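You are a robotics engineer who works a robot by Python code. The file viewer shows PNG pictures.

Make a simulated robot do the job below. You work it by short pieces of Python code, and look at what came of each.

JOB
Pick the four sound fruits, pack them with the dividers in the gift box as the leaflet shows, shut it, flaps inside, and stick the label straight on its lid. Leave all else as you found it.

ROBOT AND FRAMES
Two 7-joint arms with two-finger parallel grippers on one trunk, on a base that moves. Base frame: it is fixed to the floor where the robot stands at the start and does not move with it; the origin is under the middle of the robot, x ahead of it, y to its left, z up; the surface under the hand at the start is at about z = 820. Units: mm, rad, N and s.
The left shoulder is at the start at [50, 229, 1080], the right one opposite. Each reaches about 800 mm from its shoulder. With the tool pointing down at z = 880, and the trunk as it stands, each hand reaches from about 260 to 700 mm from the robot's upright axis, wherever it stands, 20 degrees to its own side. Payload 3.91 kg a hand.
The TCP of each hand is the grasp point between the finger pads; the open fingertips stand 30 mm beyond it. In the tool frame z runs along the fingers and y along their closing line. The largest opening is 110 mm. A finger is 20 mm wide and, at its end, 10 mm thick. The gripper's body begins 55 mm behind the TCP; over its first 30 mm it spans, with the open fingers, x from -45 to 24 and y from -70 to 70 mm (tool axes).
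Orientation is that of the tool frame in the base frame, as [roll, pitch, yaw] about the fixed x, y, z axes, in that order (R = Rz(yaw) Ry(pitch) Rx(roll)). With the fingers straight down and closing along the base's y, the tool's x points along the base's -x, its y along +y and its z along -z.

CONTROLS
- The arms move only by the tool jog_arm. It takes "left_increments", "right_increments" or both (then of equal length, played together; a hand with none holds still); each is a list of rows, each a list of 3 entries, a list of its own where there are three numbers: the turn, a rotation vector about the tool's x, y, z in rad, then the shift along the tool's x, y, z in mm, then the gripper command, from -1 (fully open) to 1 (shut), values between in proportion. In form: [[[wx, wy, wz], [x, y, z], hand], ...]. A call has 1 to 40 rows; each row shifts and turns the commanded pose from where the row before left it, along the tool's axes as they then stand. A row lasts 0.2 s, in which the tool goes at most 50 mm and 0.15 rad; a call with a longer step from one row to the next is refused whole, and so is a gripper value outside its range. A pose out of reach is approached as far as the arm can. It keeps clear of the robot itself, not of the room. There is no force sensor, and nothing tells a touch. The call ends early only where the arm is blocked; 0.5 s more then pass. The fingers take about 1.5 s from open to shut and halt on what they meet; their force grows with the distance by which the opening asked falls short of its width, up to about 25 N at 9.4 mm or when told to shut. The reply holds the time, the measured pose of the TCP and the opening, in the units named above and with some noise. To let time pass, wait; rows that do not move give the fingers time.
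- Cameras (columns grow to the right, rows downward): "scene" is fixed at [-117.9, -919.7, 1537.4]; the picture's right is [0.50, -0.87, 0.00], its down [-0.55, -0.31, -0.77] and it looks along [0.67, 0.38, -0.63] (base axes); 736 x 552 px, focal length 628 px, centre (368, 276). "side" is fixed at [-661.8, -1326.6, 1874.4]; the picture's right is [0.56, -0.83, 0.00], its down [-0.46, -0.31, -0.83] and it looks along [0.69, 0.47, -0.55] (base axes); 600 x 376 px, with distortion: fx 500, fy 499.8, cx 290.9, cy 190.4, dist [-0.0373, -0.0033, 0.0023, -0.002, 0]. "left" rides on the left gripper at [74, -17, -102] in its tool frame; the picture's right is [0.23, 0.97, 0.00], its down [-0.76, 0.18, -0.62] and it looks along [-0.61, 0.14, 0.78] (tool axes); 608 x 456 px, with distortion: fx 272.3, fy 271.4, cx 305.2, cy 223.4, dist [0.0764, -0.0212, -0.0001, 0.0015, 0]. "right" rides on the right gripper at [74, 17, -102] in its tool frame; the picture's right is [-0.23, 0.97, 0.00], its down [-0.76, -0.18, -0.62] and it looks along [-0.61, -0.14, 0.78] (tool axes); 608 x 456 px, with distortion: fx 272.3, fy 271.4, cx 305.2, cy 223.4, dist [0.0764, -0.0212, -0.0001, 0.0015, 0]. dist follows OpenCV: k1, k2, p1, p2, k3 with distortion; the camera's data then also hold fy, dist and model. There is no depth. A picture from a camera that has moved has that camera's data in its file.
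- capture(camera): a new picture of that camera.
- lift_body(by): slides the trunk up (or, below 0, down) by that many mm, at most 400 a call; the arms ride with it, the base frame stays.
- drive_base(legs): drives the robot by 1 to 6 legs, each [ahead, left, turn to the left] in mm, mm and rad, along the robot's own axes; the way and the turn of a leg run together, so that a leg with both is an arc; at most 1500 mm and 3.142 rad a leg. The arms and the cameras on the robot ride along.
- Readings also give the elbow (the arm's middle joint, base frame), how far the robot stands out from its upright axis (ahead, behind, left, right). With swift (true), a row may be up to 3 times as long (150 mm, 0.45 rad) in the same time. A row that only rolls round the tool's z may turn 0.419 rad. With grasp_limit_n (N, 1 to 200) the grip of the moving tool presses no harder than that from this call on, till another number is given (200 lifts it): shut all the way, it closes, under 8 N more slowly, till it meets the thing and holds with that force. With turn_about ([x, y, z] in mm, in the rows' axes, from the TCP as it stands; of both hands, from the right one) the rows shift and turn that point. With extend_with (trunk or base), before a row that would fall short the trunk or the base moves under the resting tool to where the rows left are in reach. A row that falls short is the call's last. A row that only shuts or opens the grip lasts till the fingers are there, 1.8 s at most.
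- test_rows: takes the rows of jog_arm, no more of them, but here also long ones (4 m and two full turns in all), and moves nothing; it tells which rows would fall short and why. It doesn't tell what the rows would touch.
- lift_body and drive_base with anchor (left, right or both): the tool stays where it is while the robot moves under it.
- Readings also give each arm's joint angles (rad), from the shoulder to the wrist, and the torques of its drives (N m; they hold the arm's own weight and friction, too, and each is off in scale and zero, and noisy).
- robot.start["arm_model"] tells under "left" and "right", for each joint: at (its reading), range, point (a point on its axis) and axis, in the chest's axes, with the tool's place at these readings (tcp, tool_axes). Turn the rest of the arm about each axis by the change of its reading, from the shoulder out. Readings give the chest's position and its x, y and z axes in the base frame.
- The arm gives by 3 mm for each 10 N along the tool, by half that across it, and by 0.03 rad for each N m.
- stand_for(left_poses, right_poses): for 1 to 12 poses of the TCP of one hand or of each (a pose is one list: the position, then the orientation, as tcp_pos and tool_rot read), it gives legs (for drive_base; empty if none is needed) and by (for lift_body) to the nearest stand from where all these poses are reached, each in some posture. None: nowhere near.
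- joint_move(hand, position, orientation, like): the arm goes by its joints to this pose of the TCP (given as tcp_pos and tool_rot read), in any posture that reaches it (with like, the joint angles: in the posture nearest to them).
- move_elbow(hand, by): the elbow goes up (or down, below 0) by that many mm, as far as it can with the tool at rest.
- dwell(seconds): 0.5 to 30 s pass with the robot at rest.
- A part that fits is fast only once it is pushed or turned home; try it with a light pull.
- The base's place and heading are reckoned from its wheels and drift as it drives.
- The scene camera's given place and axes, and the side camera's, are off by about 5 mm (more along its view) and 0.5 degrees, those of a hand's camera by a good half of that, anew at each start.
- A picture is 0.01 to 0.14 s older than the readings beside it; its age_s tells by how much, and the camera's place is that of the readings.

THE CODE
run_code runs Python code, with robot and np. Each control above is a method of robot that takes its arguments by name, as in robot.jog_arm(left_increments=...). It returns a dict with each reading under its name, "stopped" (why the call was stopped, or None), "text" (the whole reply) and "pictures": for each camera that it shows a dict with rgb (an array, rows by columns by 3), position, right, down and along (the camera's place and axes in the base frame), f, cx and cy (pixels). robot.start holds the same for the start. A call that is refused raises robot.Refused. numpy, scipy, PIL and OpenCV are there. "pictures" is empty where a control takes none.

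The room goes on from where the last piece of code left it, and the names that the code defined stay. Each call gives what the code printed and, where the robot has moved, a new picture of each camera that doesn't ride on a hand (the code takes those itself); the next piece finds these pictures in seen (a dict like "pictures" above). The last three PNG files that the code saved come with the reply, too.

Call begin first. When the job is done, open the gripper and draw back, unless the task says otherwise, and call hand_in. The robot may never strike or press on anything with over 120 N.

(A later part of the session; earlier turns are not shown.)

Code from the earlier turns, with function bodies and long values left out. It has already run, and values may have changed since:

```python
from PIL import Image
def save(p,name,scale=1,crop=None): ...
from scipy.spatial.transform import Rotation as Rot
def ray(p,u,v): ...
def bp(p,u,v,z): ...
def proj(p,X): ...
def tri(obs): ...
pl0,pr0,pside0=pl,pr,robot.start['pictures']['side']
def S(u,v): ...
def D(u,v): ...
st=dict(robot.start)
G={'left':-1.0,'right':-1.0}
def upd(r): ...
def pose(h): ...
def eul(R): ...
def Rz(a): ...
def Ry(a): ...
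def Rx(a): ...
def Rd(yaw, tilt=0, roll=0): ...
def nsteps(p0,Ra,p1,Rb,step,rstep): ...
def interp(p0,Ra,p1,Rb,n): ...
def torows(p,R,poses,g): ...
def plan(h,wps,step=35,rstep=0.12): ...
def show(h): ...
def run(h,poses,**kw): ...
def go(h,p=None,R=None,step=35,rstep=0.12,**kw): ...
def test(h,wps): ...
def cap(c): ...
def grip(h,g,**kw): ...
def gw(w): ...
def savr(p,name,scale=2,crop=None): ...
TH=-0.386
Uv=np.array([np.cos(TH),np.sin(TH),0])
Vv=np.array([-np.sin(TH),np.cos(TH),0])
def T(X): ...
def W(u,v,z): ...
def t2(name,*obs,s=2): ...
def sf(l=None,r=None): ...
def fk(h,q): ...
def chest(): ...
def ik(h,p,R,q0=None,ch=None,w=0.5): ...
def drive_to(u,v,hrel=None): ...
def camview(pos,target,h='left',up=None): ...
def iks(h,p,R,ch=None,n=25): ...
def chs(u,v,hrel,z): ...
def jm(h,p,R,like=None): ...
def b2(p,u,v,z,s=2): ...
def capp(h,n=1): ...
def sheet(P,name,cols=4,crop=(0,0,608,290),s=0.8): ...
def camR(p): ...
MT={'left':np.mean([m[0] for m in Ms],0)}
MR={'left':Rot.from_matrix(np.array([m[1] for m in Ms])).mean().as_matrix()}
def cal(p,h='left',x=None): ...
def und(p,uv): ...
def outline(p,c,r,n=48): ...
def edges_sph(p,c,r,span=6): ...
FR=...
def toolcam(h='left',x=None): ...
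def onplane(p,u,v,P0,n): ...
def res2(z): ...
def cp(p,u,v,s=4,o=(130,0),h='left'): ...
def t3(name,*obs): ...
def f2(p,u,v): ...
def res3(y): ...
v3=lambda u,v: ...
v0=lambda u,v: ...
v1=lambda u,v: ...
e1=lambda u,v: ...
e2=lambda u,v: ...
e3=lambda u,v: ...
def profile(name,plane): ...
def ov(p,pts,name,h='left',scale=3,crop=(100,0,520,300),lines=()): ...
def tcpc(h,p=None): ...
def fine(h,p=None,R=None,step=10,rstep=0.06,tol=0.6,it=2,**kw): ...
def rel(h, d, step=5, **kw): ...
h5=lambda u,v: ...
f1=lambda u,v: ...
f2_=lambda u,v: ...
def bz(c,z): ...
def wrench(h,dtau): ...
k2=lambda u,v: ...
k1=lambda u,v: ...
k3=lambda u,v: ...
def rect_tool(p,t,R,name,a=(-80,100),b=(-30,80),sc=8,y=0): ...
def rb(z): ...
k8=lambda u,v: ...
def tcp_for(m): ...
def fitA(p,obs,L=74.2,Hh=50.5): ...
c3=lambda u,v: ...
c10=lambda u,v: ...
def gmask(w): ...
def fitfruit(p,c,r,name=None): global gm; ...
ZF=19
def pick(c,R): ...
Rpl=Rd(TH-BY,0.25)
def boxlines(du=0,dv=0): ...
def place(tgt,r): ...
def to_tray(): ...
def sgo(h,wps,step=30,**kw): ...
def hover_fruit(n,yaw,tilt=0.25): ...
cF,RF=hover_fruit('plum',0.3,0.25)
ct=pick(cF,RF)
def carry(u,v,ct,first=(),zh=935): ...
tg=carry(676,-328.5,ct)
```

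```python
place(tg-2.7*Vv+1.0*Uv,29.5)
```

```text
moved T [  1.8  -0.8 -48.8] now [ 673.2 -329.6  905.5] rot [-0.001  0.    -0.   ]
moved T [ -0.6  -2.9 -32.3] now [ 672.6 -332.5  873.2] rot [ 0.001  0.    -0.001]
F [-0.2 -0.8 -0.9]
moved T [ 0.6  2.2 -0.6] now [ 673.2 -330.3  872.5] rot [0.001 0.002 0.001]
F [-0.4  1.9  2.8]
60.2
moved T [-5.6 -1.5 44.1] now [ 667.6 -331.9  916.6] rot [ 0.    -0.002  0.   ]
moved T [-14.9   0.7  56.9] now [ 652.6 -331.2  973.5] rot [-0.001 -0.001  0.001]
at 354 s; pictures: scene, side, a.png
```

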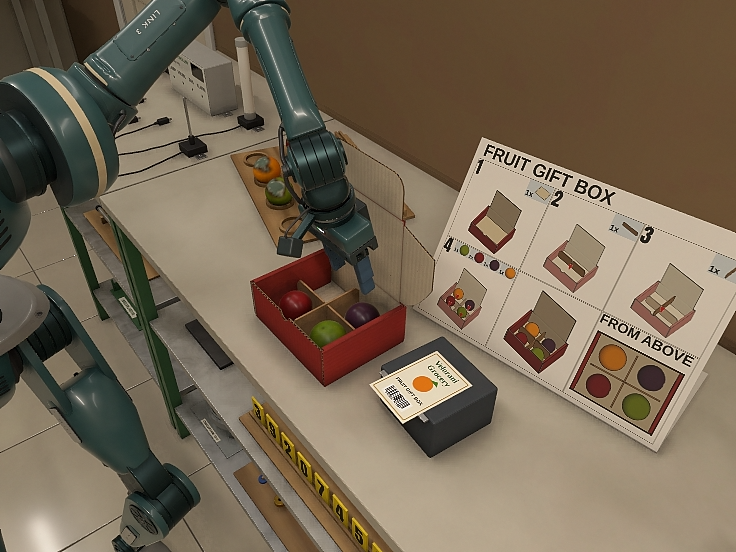

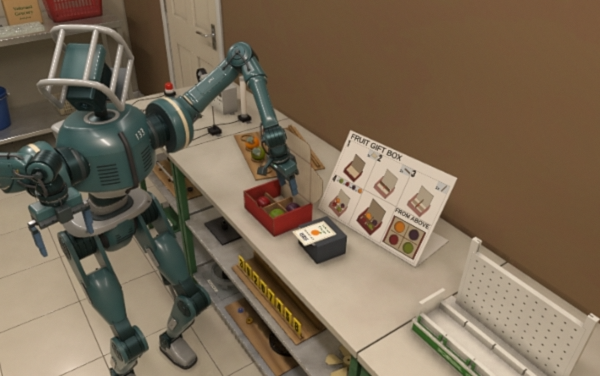

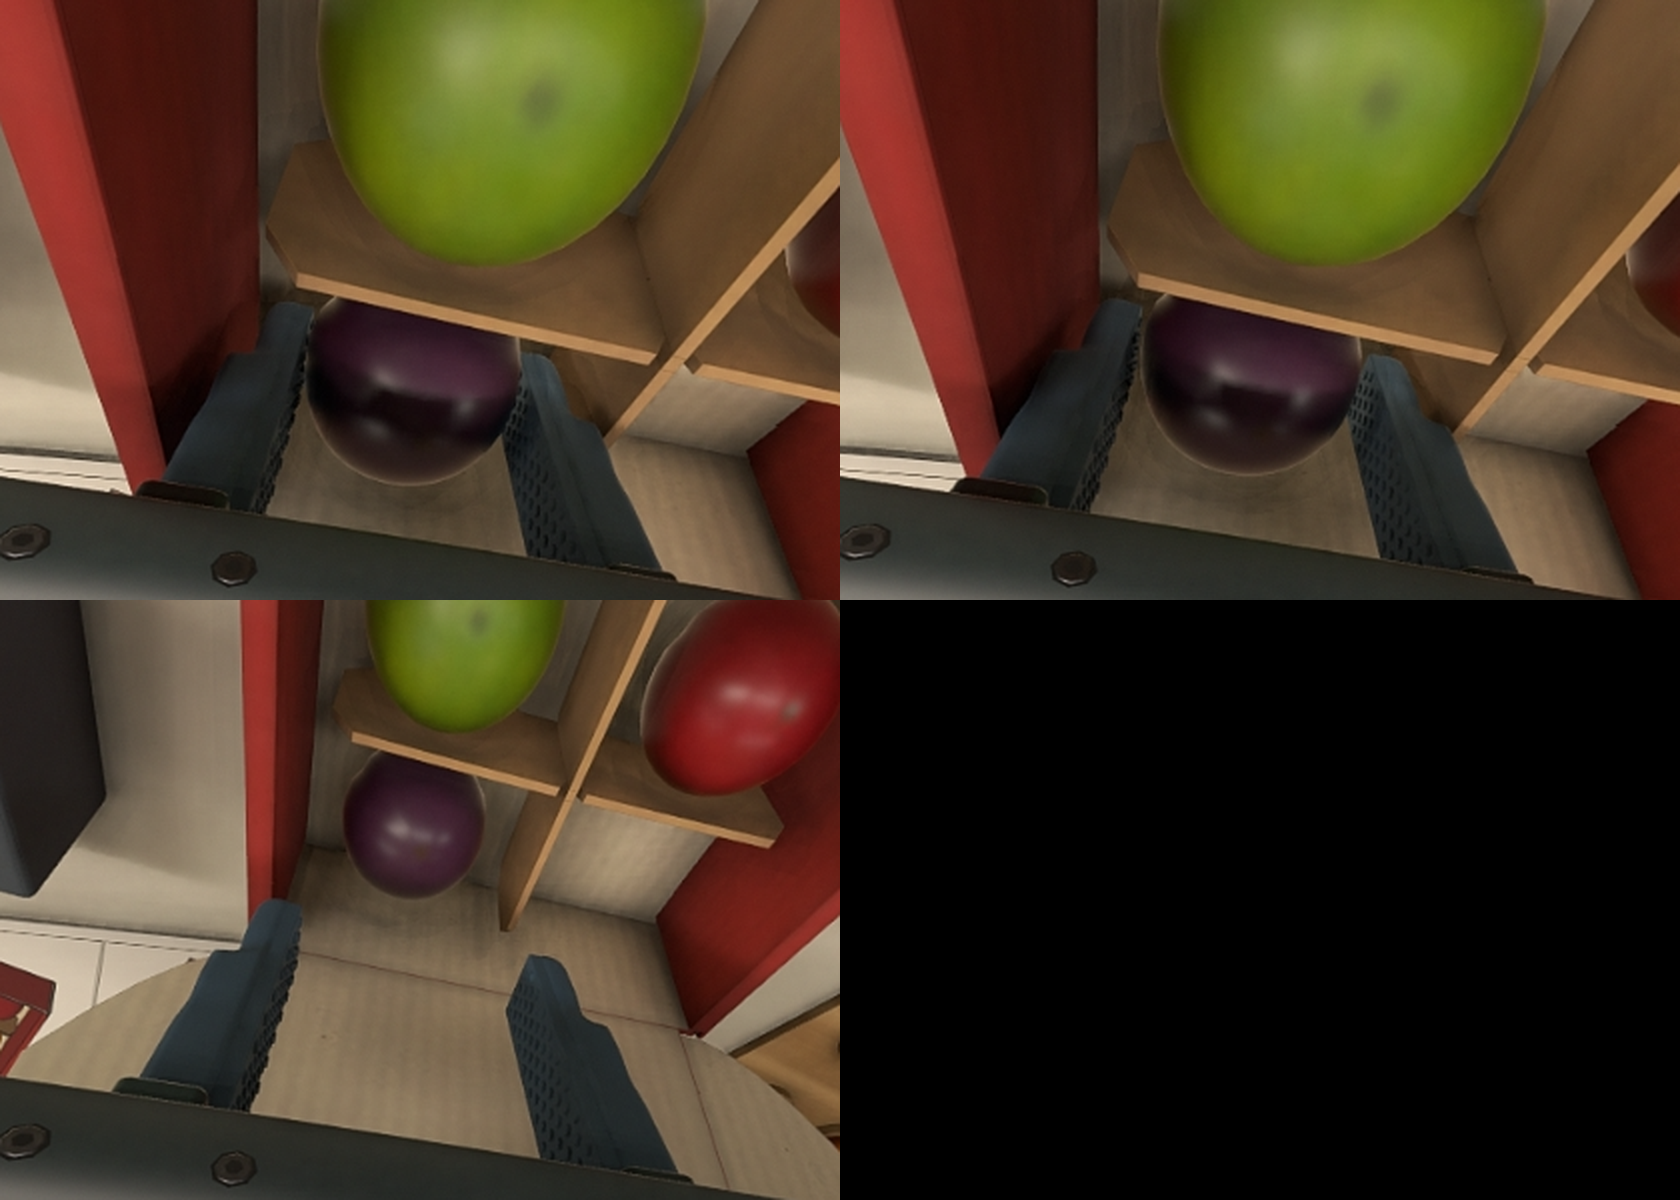

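```python
to_tray(); sgo('left',[(W(840,30,1060),Rd(TH+0.2,0.2))]); show('left')
ZF=23
cF,RF=hover_fruit('orange',0.2,0.25); Image.open('a.png').save('c.png')
ct=pick(cF,RF); Image.open('a.png').save('b.png')
```

```text
left pos [ 790.4 -288.1 1062.1] z [ 0.198 -0.04  -0.979] y [ 0.186  0.983 -0.003] w 78.2 q [ 1.19  2.44 -1.21  1.77 -1.44  1.5  -2.19] chest 1140.1
left pos [ 809.6 -279.9  948.5] z [ 0.248 -0.042 -0.968] y [0.187 0.982 0.005] w 78.2 q [ 1.29  2.4  -1.58  1.8  -1.64  1.2  -2.13] chest 1141.3
fruit [878.3  43.6 854.4] 48 0.19 free z [878.2  43.6 854.6]
fine err T [0.1 0.2 0.4] [-0.    -0.001 -0.004] k 1
width 57.2
in tool [ 0.337 -0.346 23.363]
moved T [ 0.3 -1.6 29.9] now [873.2  41.2 907. ] rot [0.002 0.001 0.002]
moved T [ 0.8  1.1 61.6] now [873.9  42.3 968.6] rot [-0.002 -0.001 -0.001]
width 57.2
at 369 s; pictures: scene, side, c.png, a.png, b.png
```

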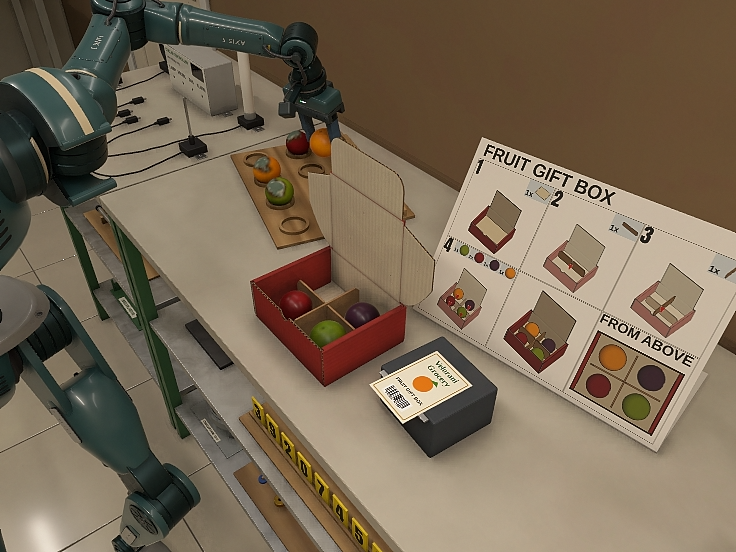

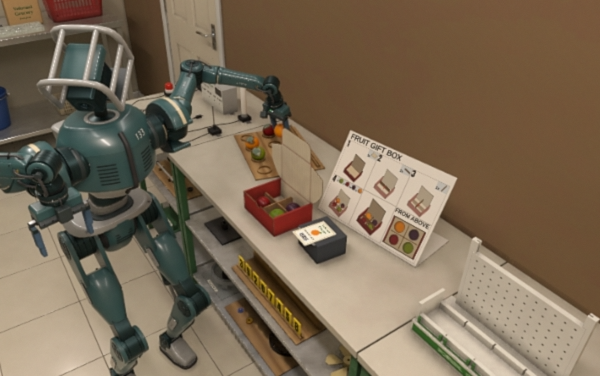

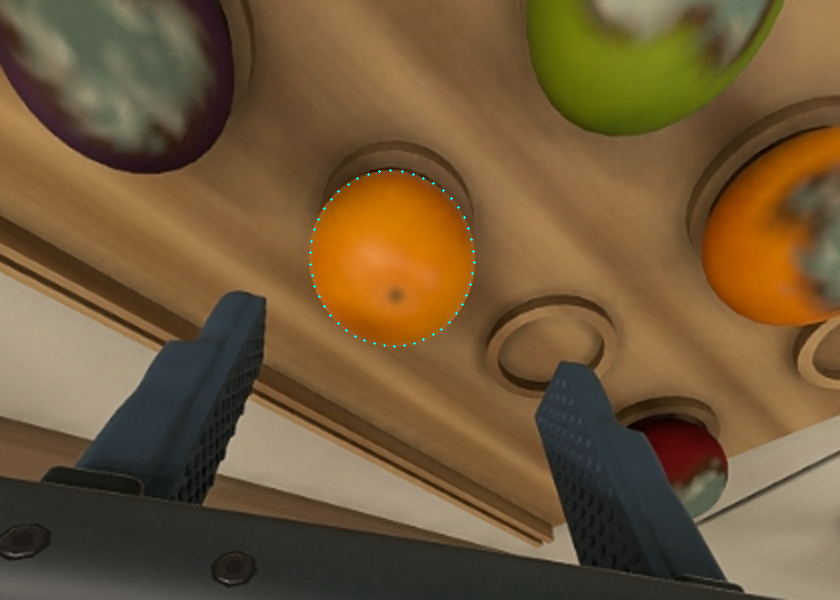

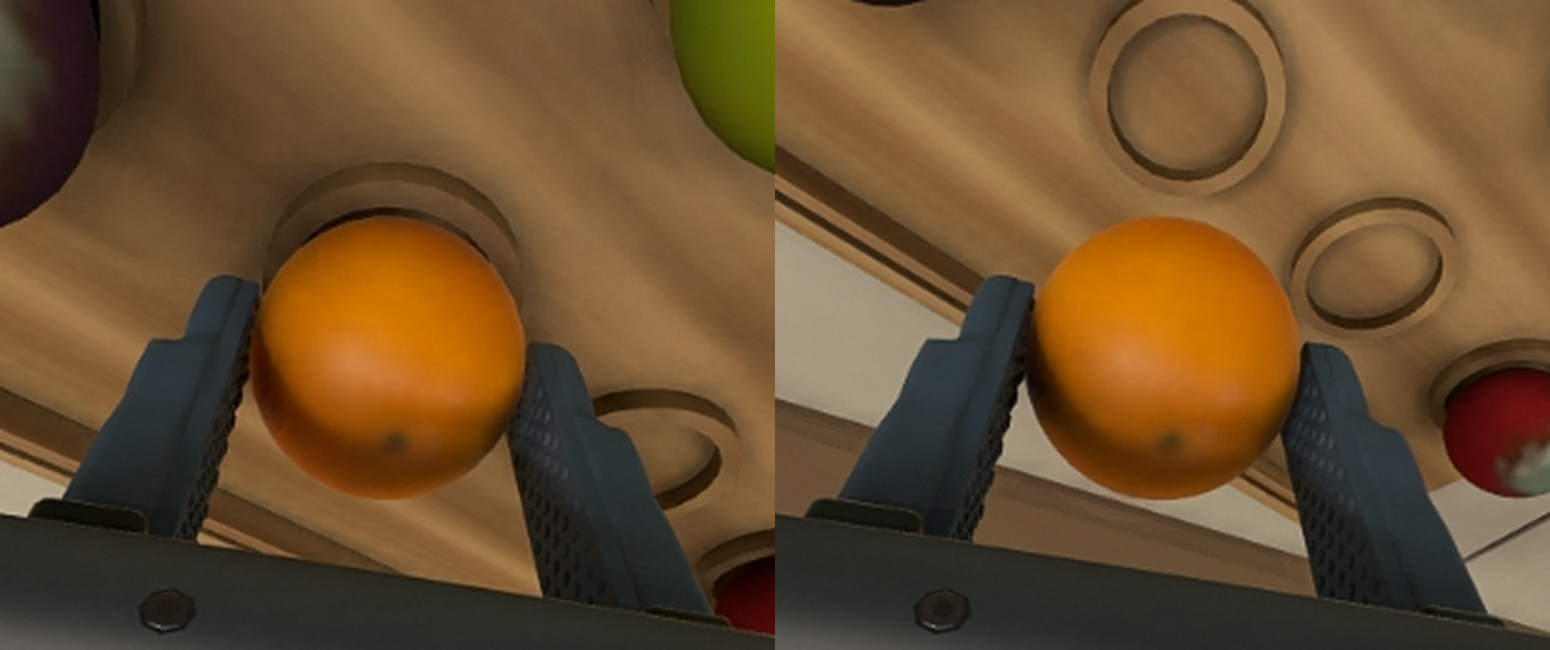

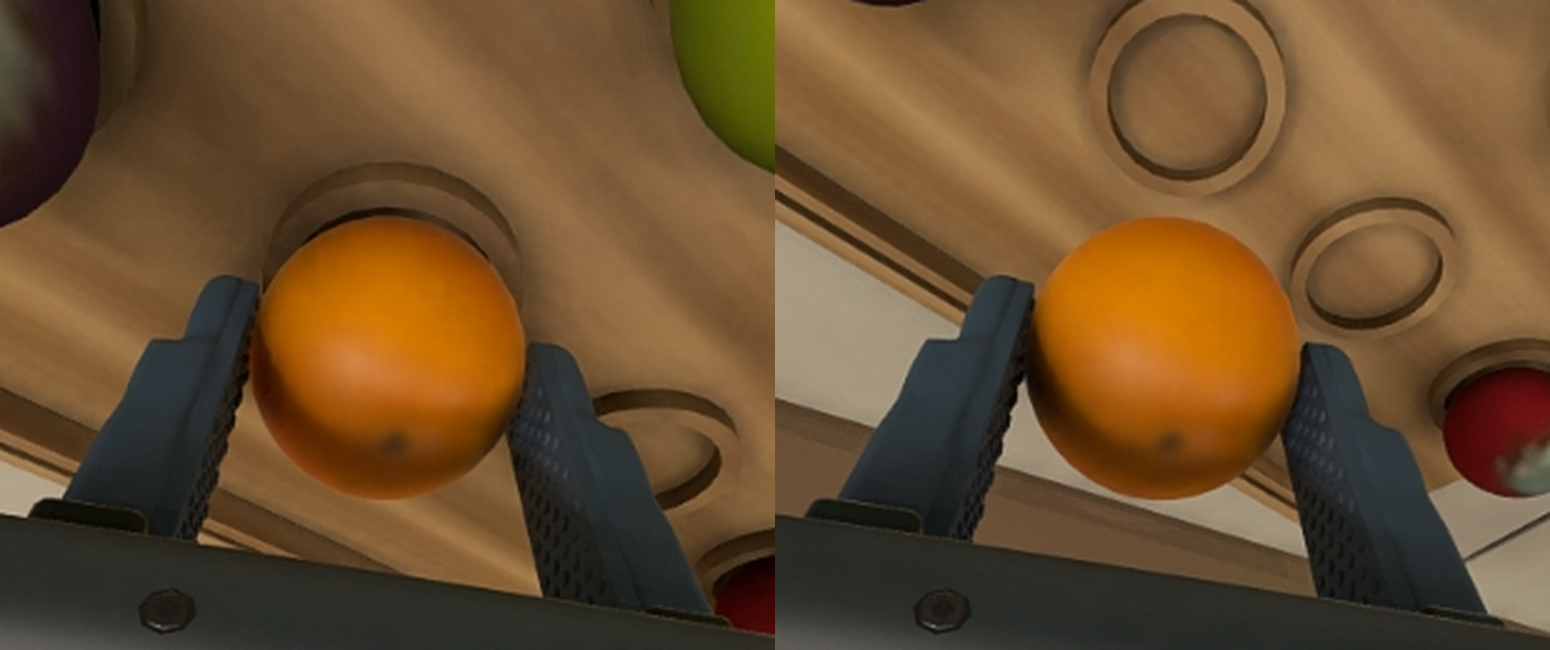

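```python
assert 50<st['left_grip_width']<62
tg=carry(677,-241,ct,[(W(850,30,1100),Rd(TH+0.2,0.15))])
P=capp('left'); O1=P; save(P,'b.png',3,(100,0,520,260))
```

```text
off by [-0.9  1.7  3. ] 0.009
fine err T [ 0.8  0.2 -0.9] [-0.004  0.005 -0.004] k 1
left pos [ 533.5 -477.   957.9] z [ 0.225 -0.091 -0.97 ] y [0.38  0.925 0.002] w 57.2 q [ 0.08  2.08 -0.38  2.23 -1.57  1.13 -1.2 ] chest 1139.0
at 378 s; pictures: scene, side, a.png, b.png
```

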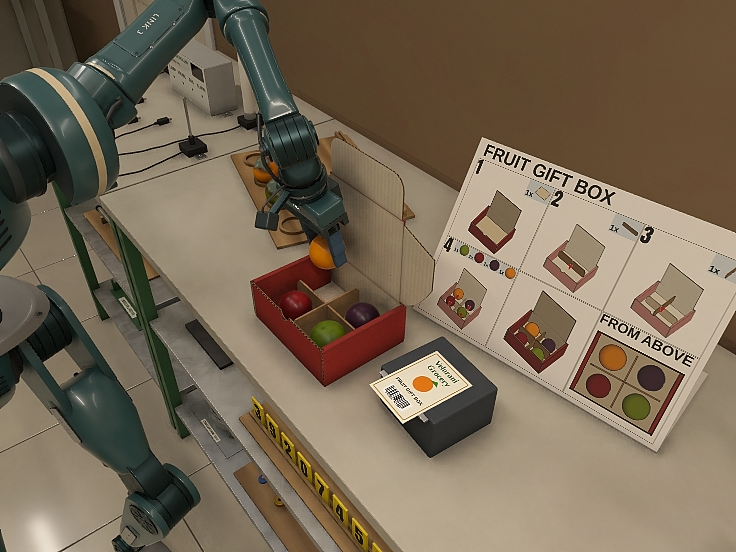

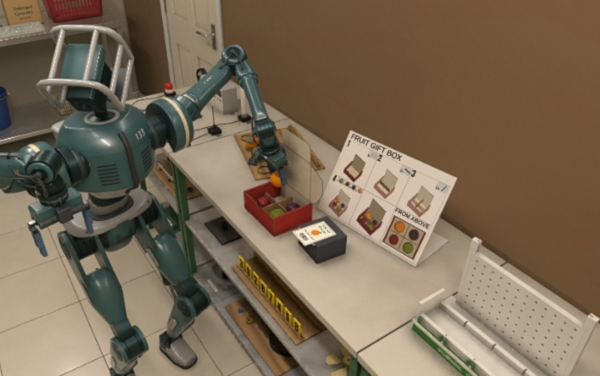

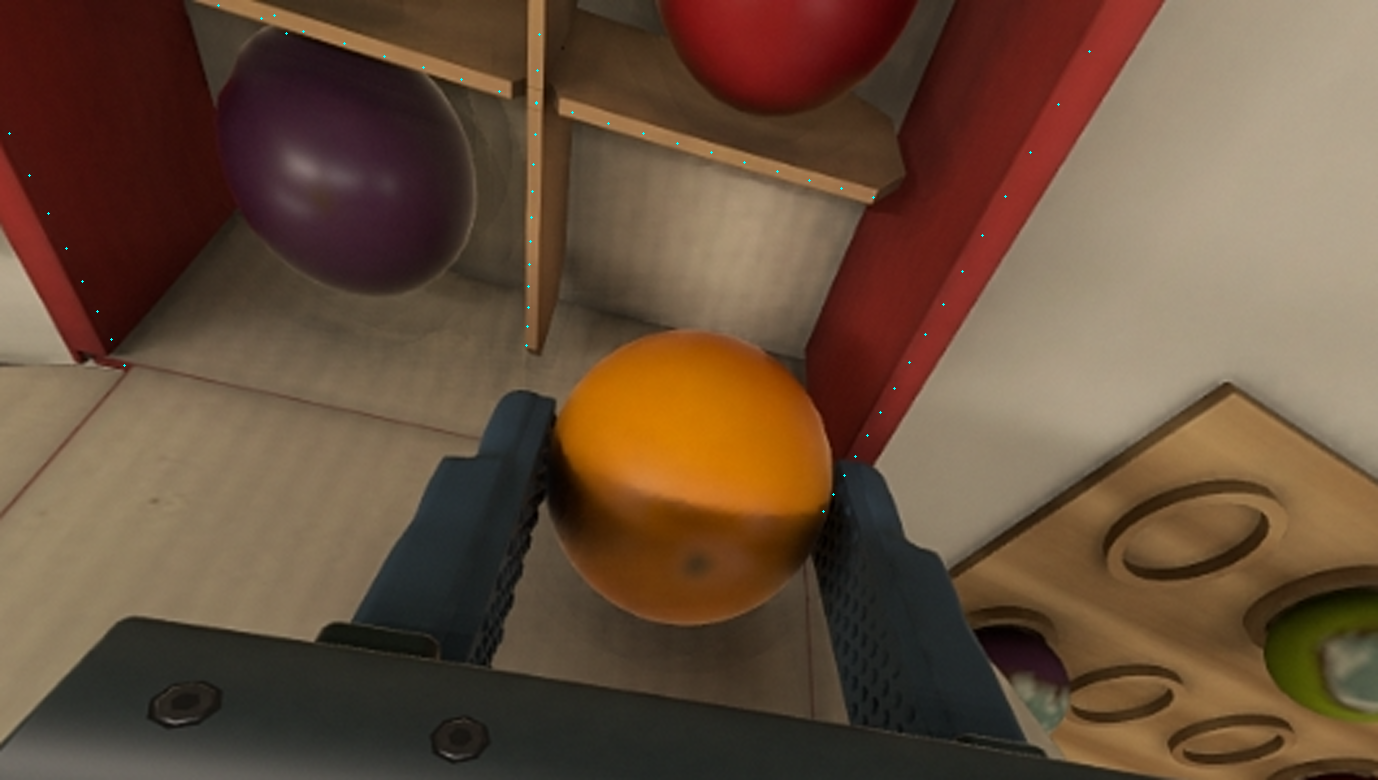

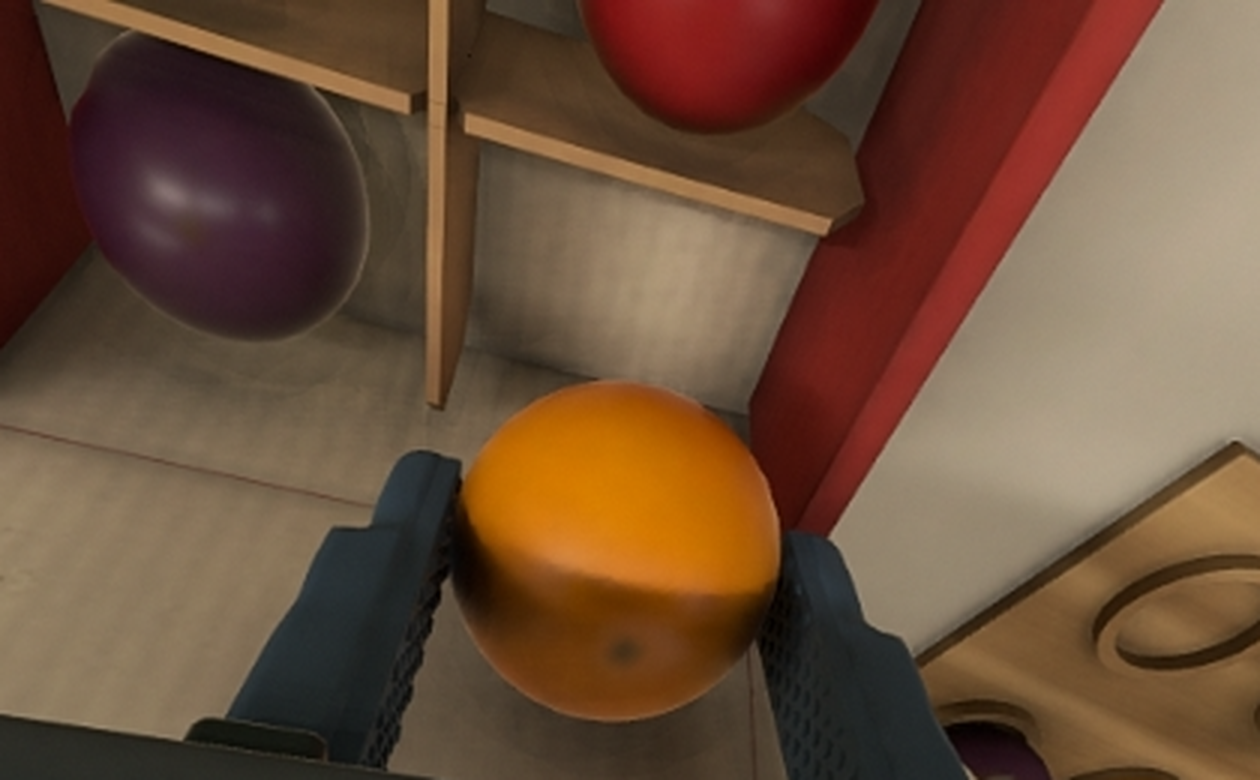

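```python
o1=lambda u,v: cp(O1,u,v,3,(100,0))
print('B face',bz(o1(446,130),871.5),bz(o1(443,290),871.5),bz(o1(441,402),871.5))
print('wall',bz(o1(1094,0),896),bz(o1(958,238),896),bz(o1(815,525),896),'floor',bz(o1(820,240),821),bz(o1(750,410),821))
print('A',bz(o1(464,132),871.5),bz(o1(824,235),871.5),bz(o1(864,203),862))
print('back',bz(o1(468,348),821), 'tcp',T(tcpc('left',O1)[0]), T(tg))
```

```text
B face [ 643.8 -282.9  871.5] [ 673.3 -282.2  871.5] [ 700.7 -281.4  871.5]
wall [ 599.1 -195.5  896. ] [ 629.8 -196.   896. ] [ 693.2 -192.5  896. ] floor [ 666.1 -196.4  821. ] [ 716.8 -196.1  821. ]
A [ 643.3 -279.7  871.5] [ 644.1 -210.2  871.5] [ 640.7 -202.5  862. ]
back [ 718.1 -281.8  821. ] tcp [ 672.4 -240.8  956.4] [ 671.5 -241.    22.7]
at 378 s; pictures: none, as the robot has not moved
```

```python
def place(tgt,r):
    t,_=tcpc('left'); d=tgt+[0,0,888]-t
    rel('left',d,step=8); tq=np.array(st['left_joint torques'])
    t,_=tcpc('left'); d=tgt+[0,0,870]-t; d[:2]*=0.6
    rel('left',d,step=5); print('F',wrench('left',np.array(st['left_joint torques'])-tq))
    t,_=tcpc('left'); d=tgt+[0,0,821+r+4]-t; d[:2]*=0.4
    rel('left',d,step=5); print('F',wrench('left',np.array(st['left_joint torques'])-tq))
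    for i in range(4):
        p1,_=rel('left',[0,0,-1.6]); f=wrench('left',np.array(st['left_joint torques'])-tq); print('F',f)
        if f[2]>3.5: break
    P1=capp('left'); w=st['left_grip_width']
    grip('left',gw(w+5.5)); P2=capp('left'); print(st['left_grip_width'])
    rel('left',-45*Rpl[:,2]*[0.5,0.5,1],step=7); rel('left',-60*Rpl[:,2],step=20); P3=capp('left')
    sheet([P1,P2,P3],'a.png',2,(100,0,520,300),2)
place(tg+1.5*Uv,29)
G['left']=-1
sgo('left',[(W(620,-285,1040),Rd(TH,0.0))]); Q1=capp('left'); save(Q1,'b.png',3,(80,0,540,290))
```

```text
moved T [  2.3   0.5 -45. ] now [ 674.7 -240.3  911.4] rot [ 0.002 -0.001 -0.   ]
moved T [ -3.5   0.2 -18.3] now [ 671.2 -240.1  893.2] rot [ 0.001 -0.001  0.001]
F [ 1.8 -1.2  0.4]
moved T [  1.3  -0.8 -17.1] now [ 672.5 -240.9  876.1] rot [ 0.     0.003 -0.   ]
F [ 2.  -1.3 -0.7]
moved T [ 0.8 -0.5 -0.4] now [ 673.3 -241.4  875.6] rot [ 0.    -0.007 -0.002]
F [ 3.7 -0.5  3.1]
moved T [ 0.1 -0.6 -1.2] now [ 673.5 -242.   874.4] rot [ 0.006  0.002 -0.002]
F [ 3.5 -2.1  2.3]
moved T [ 0.2  0.4 -0.3] now [ 673.7 -241.5  874.1] rot [ 0.006 -0.001  0.   ]
F [ 4.  -3.2  4.8]
62.4
moved T [-7.1  1.3 40.5] now [ 666.4 -240.9  914.4] rot [-0.016 -0.     0.004]
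moved T [-13.1  -0.1  58.7] now [ 653.3 -241.   973.1] rot [-0.001  0.002  0.   ]
at 390 s; pictures: scene, side, a.png, b.png
```

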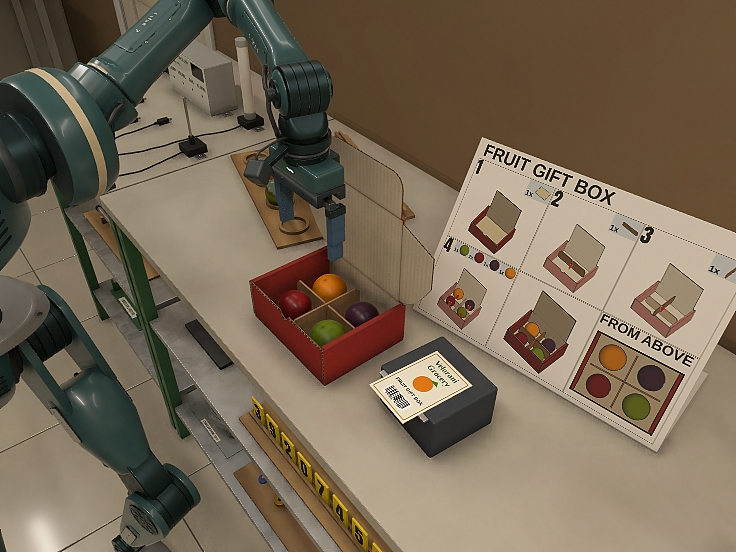

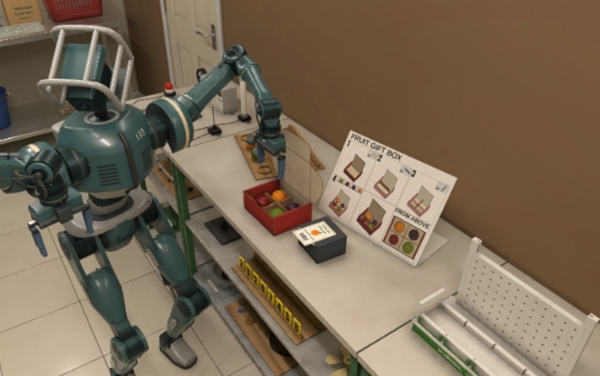

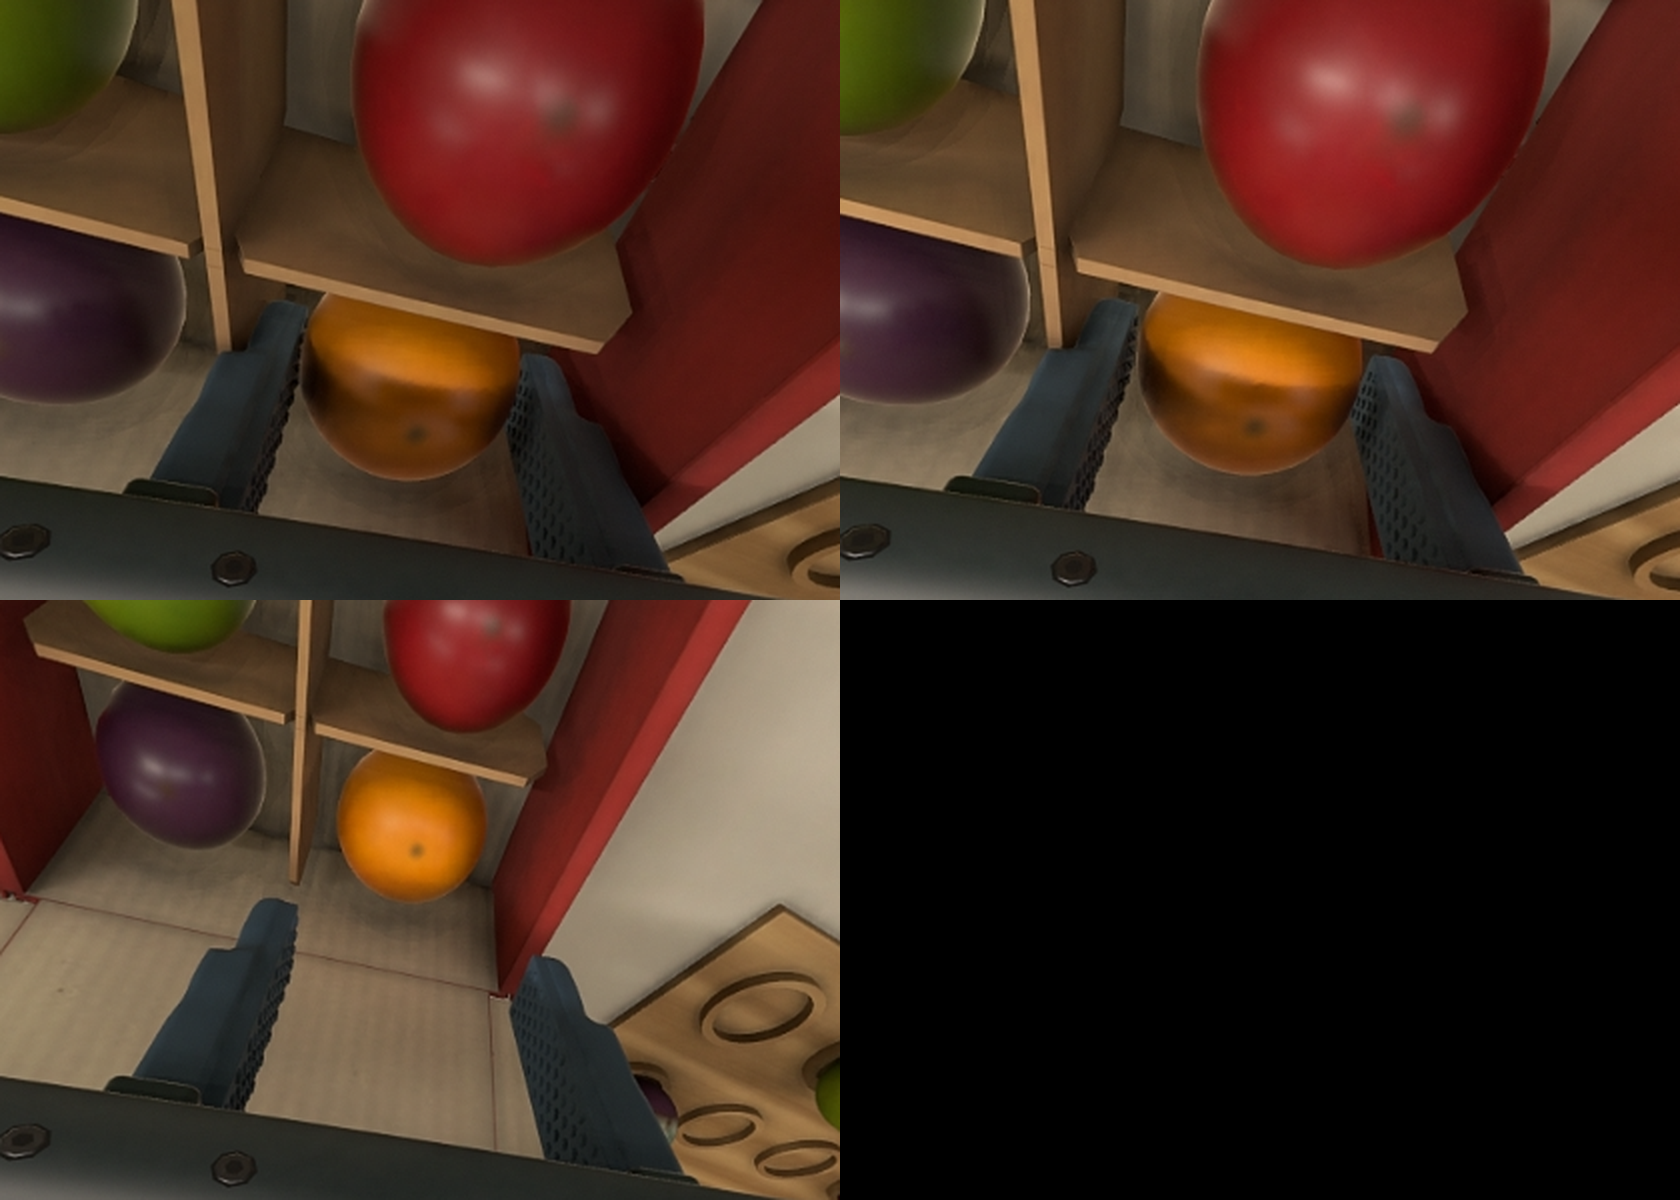

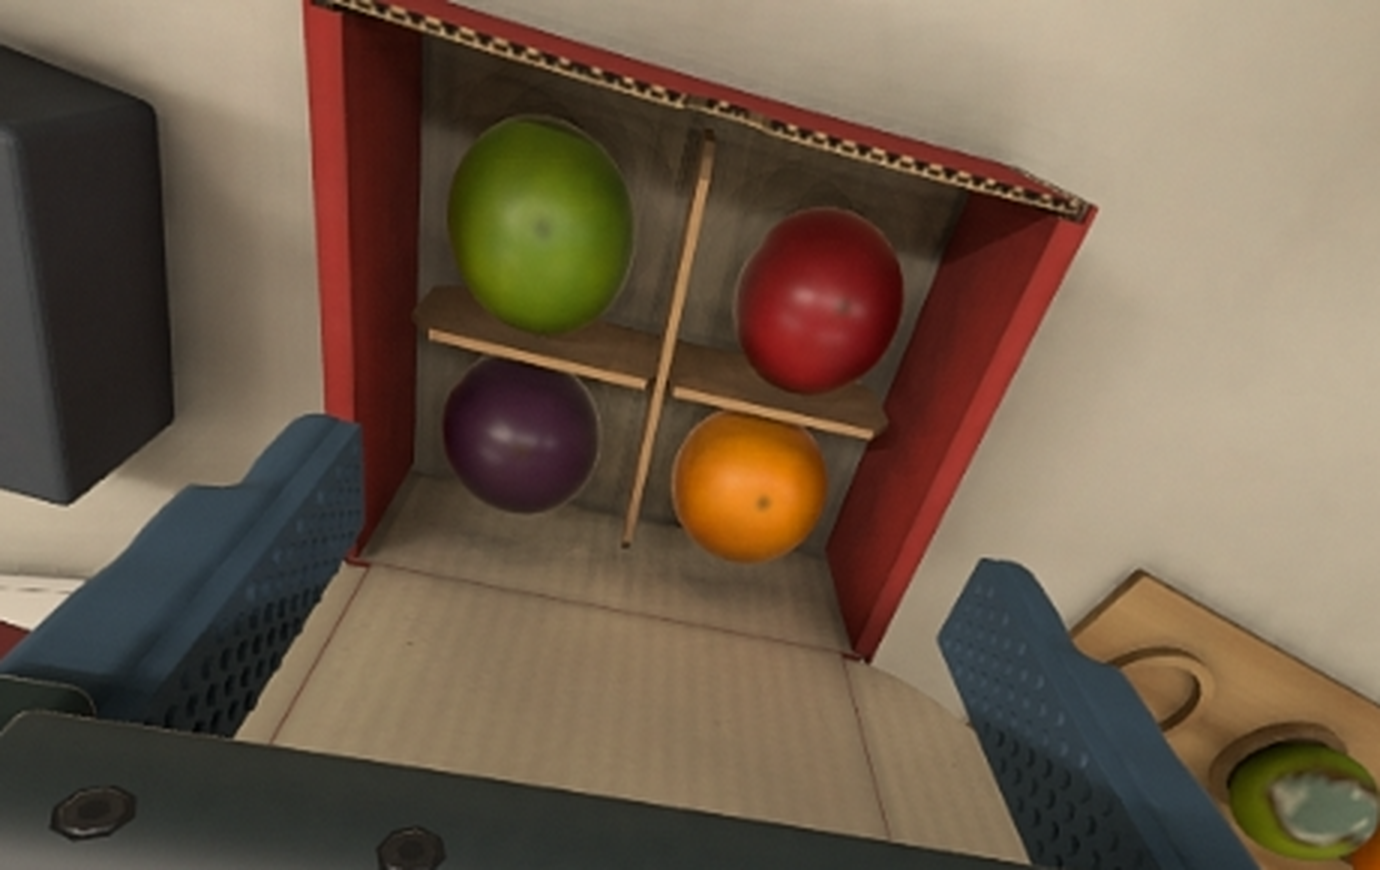

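```python
q1=lambda u,v: cp(Q1,u,v,3,(80,0))
print('A ends',bz(q1(430,333),871.5),bz(q1(872,435),871.5),'B ends',bz(q1(704,178),871.5),bz(q1(627,543),871.5))
print('rim inner',bz(q1(343,12),896),bz(q1(354,415),896),bz(q1(1063,217),896),bz(q1(853,650),896),'front inner',bz(q1(680,108),896),bz(q1(770,133),896))
sgo('left',[(W(560,-260,1180),Rd(TH-0.3,0.0))])
upd(robot.lift_body(by=60))
sgo('left',[(W(470,-280,1240),Rd(TH-1.0,0.0))]); show('left'); show('right'); print(st['stands out'])
x,y,h=st['robot x, y, heading']
upd(robot.drive_base(legs=[[0,-40,0],[0,0,float(TH-h)]])); print(st['robot x, y, heading'])
r=drive_to(140,-285); show('left'); show('right')
```

```text
A ends [ 640.5 -358.8  871.5] [ 640.6 -210.4  871.5] B ends [ 580.8 -284.8  871.5] [ 700.5 -284.5  871.5]
rim inner [ 565.7 -374.5  896. ] [ 661.6 -375.3  896. ] [ 566.3 -192.5  896. ] [ 712.9 -194.   896. ] front inner [ 564.9 -295.5  896. ] [ 564.8 -272.6  896. ]
left pos [ 330.3 -436.8 1239.2] z [-0.    -0.001 -1.   ] y [ 0.983  0.185 -0.001] w 109.6 q [-0.1   2.33  0.65  2.07 -0.68  1.56 -1.99] chest 1198.1
right pos [-180.9 -341.  1169.4] z [-0.001  0.001 -1.   ] y [ 0.986 -0.168 -0.002] w 109.9 q [-0.07  2.13  0.48  2.24  2.24 -1.5   0.81] chest 1198.1
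[355.0, 295.0, 519.0, 560.0]
[107.7, -90.0, -0.357]
base T [ 138.8 -277.3    0. ] 0.024
left pos [ 393.7 -191.7 1239.7] z [-0.    -0.002 -1.   ] y [ 0.001  1.    -0.002] w 109.6 q [-0.09  2.33  0.65  2.07 -0.68  1.56 -1.99] chest 1196.9
right pos [ 203.9 -677.5 1170.1] z [-0.001  0.002 -1.   ] y [0.351 0.936 0.002] w 109.9 q [-0.07  2.13  0.48  2.24  2.24 -1.5   0.81] chest 1196.9
at 403 s; pictures: scene, side
```

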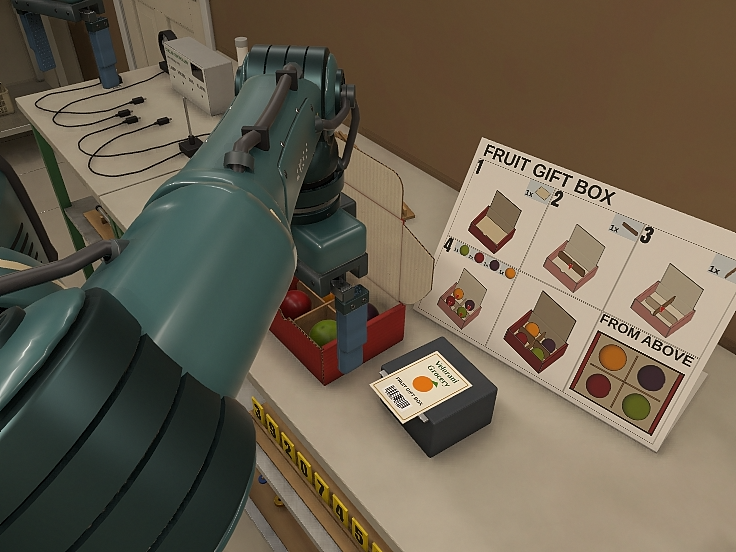

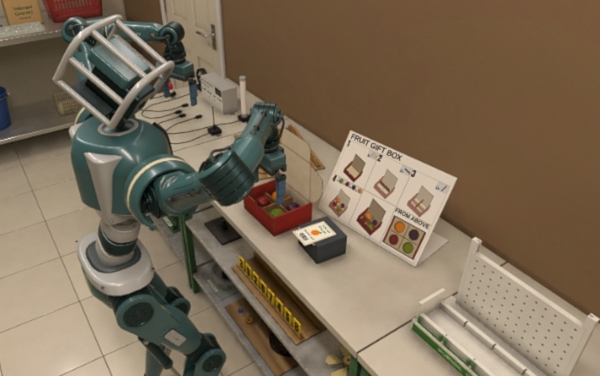

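```python
for h,v in (('left',-90),('right',-480)):
    p_=W(470,v,1200); R_=Rd(TH,0.1)
    sgo(h,[(p_,R_)])
    q,e,pts=ik(h,p_,R_,[1.8,0.9,-1.4,2.1,-1.2,1.7,-1.8]); print(q,e,T(pts[3]))
    try: jm(h,p_,R_,q)
    except robot.Refused as ex: print(h,ex); show(h)
```

```text
[ 1.97   0.871 -1.322  2.12  -1.14   1.861 -1.831] 0.0002685148558814763 [ 370.   180.8 1286.5]
left pos [ 402.1 -259.6 1199.4] z [ 0.094 -0.041 -0.995] y [ 0.38   0.925 -0.003] w 109.6 q [ 2.01  0.88 -1.37  2.13 -1.13  1.83 -1.84] chest 1200.4
[ 1.977  0.975 -1.305  2.162 -1.12   1.892 -1.831] 0.0002841763670443406 [ 371.9 -747.8 1277.6]
right pos [ 254.2 -621.3 1199.9] z [ 0.095 -0.04  -0.995] y [ 0.376  0.927 -0.002] w 109.9 q [ 2.01  0.98 -1.35  2.16 -1.11  1.87 -1.84] chest 1197.4
at 415 s; pictures: scene, side
```

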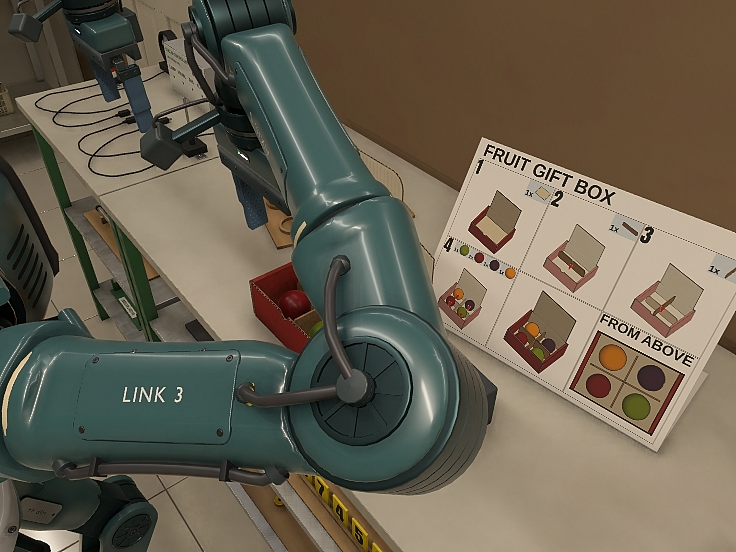

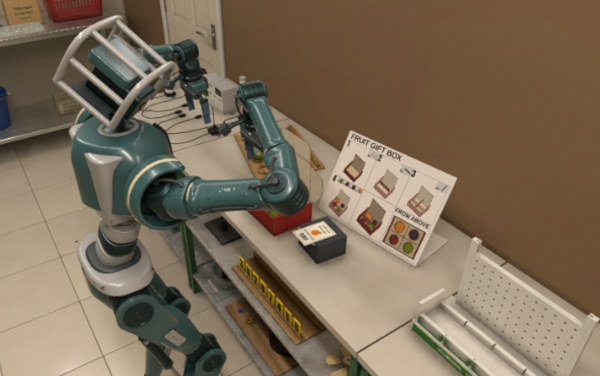

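```python
sgo('left',[(W(570,-200,1080),Rd(TH-0.3,0.2))]); U1=capp('left')
sgo('left',[(W(560,-130,1130),Rd(TH-0.5,0.5))]); U2=capp('left')
sgo('left',[(W(520,-60,1150),Rd(TH-0.3,0.3))])
sgo('right',[(W(570,-370,1080),Rd(TH+0.3,0.2))]); V1=capp('right')
sgo('right',[(W(560,-440,1130),Rd(TH+0.5,0.5))]); V2=capp('right')
RV=[V1,V2,dict(pr0,tcp=(np.array(robot.start['right_tcp_pos']),Rot.from_euler('xyz',robot.start['right_tool_rot']).as_matrix()))]
Ms=[(p['tcp'][1].T@(p['position']-p['tcp'][0]), p['tcp'][1].T@camR(p)) for p in RV]
print(np.array([m[0] for m in Ms]).round(1))
MT['right']=np.mean([m[0] for m in Ms],0); MR['right']=Rot.from_matrix(np.array([m[1] for m in Ms])).mean().as_matrix(); print(MR['right'])
sheet([U1,U2],'a.png',1,(0,0,608,300),2.5); sheet([V1,V2],'b.png',1,(0,0,608,300),2.5)
```

```text
off by [ 1.7 -1.6  2. ] 0.006
[[  73.8   18.  -102.2]
 [  73.3   18.8 -102.6]
 [  73.4   17.2 -100.8]]
[[-0.228 -0.761 -0.607]
 [ 0.974 -0.178 -0.143]
 [ 0.    -0.624  0.781]]
at 426 s; pictures: scene, side, a.png, b.png
```

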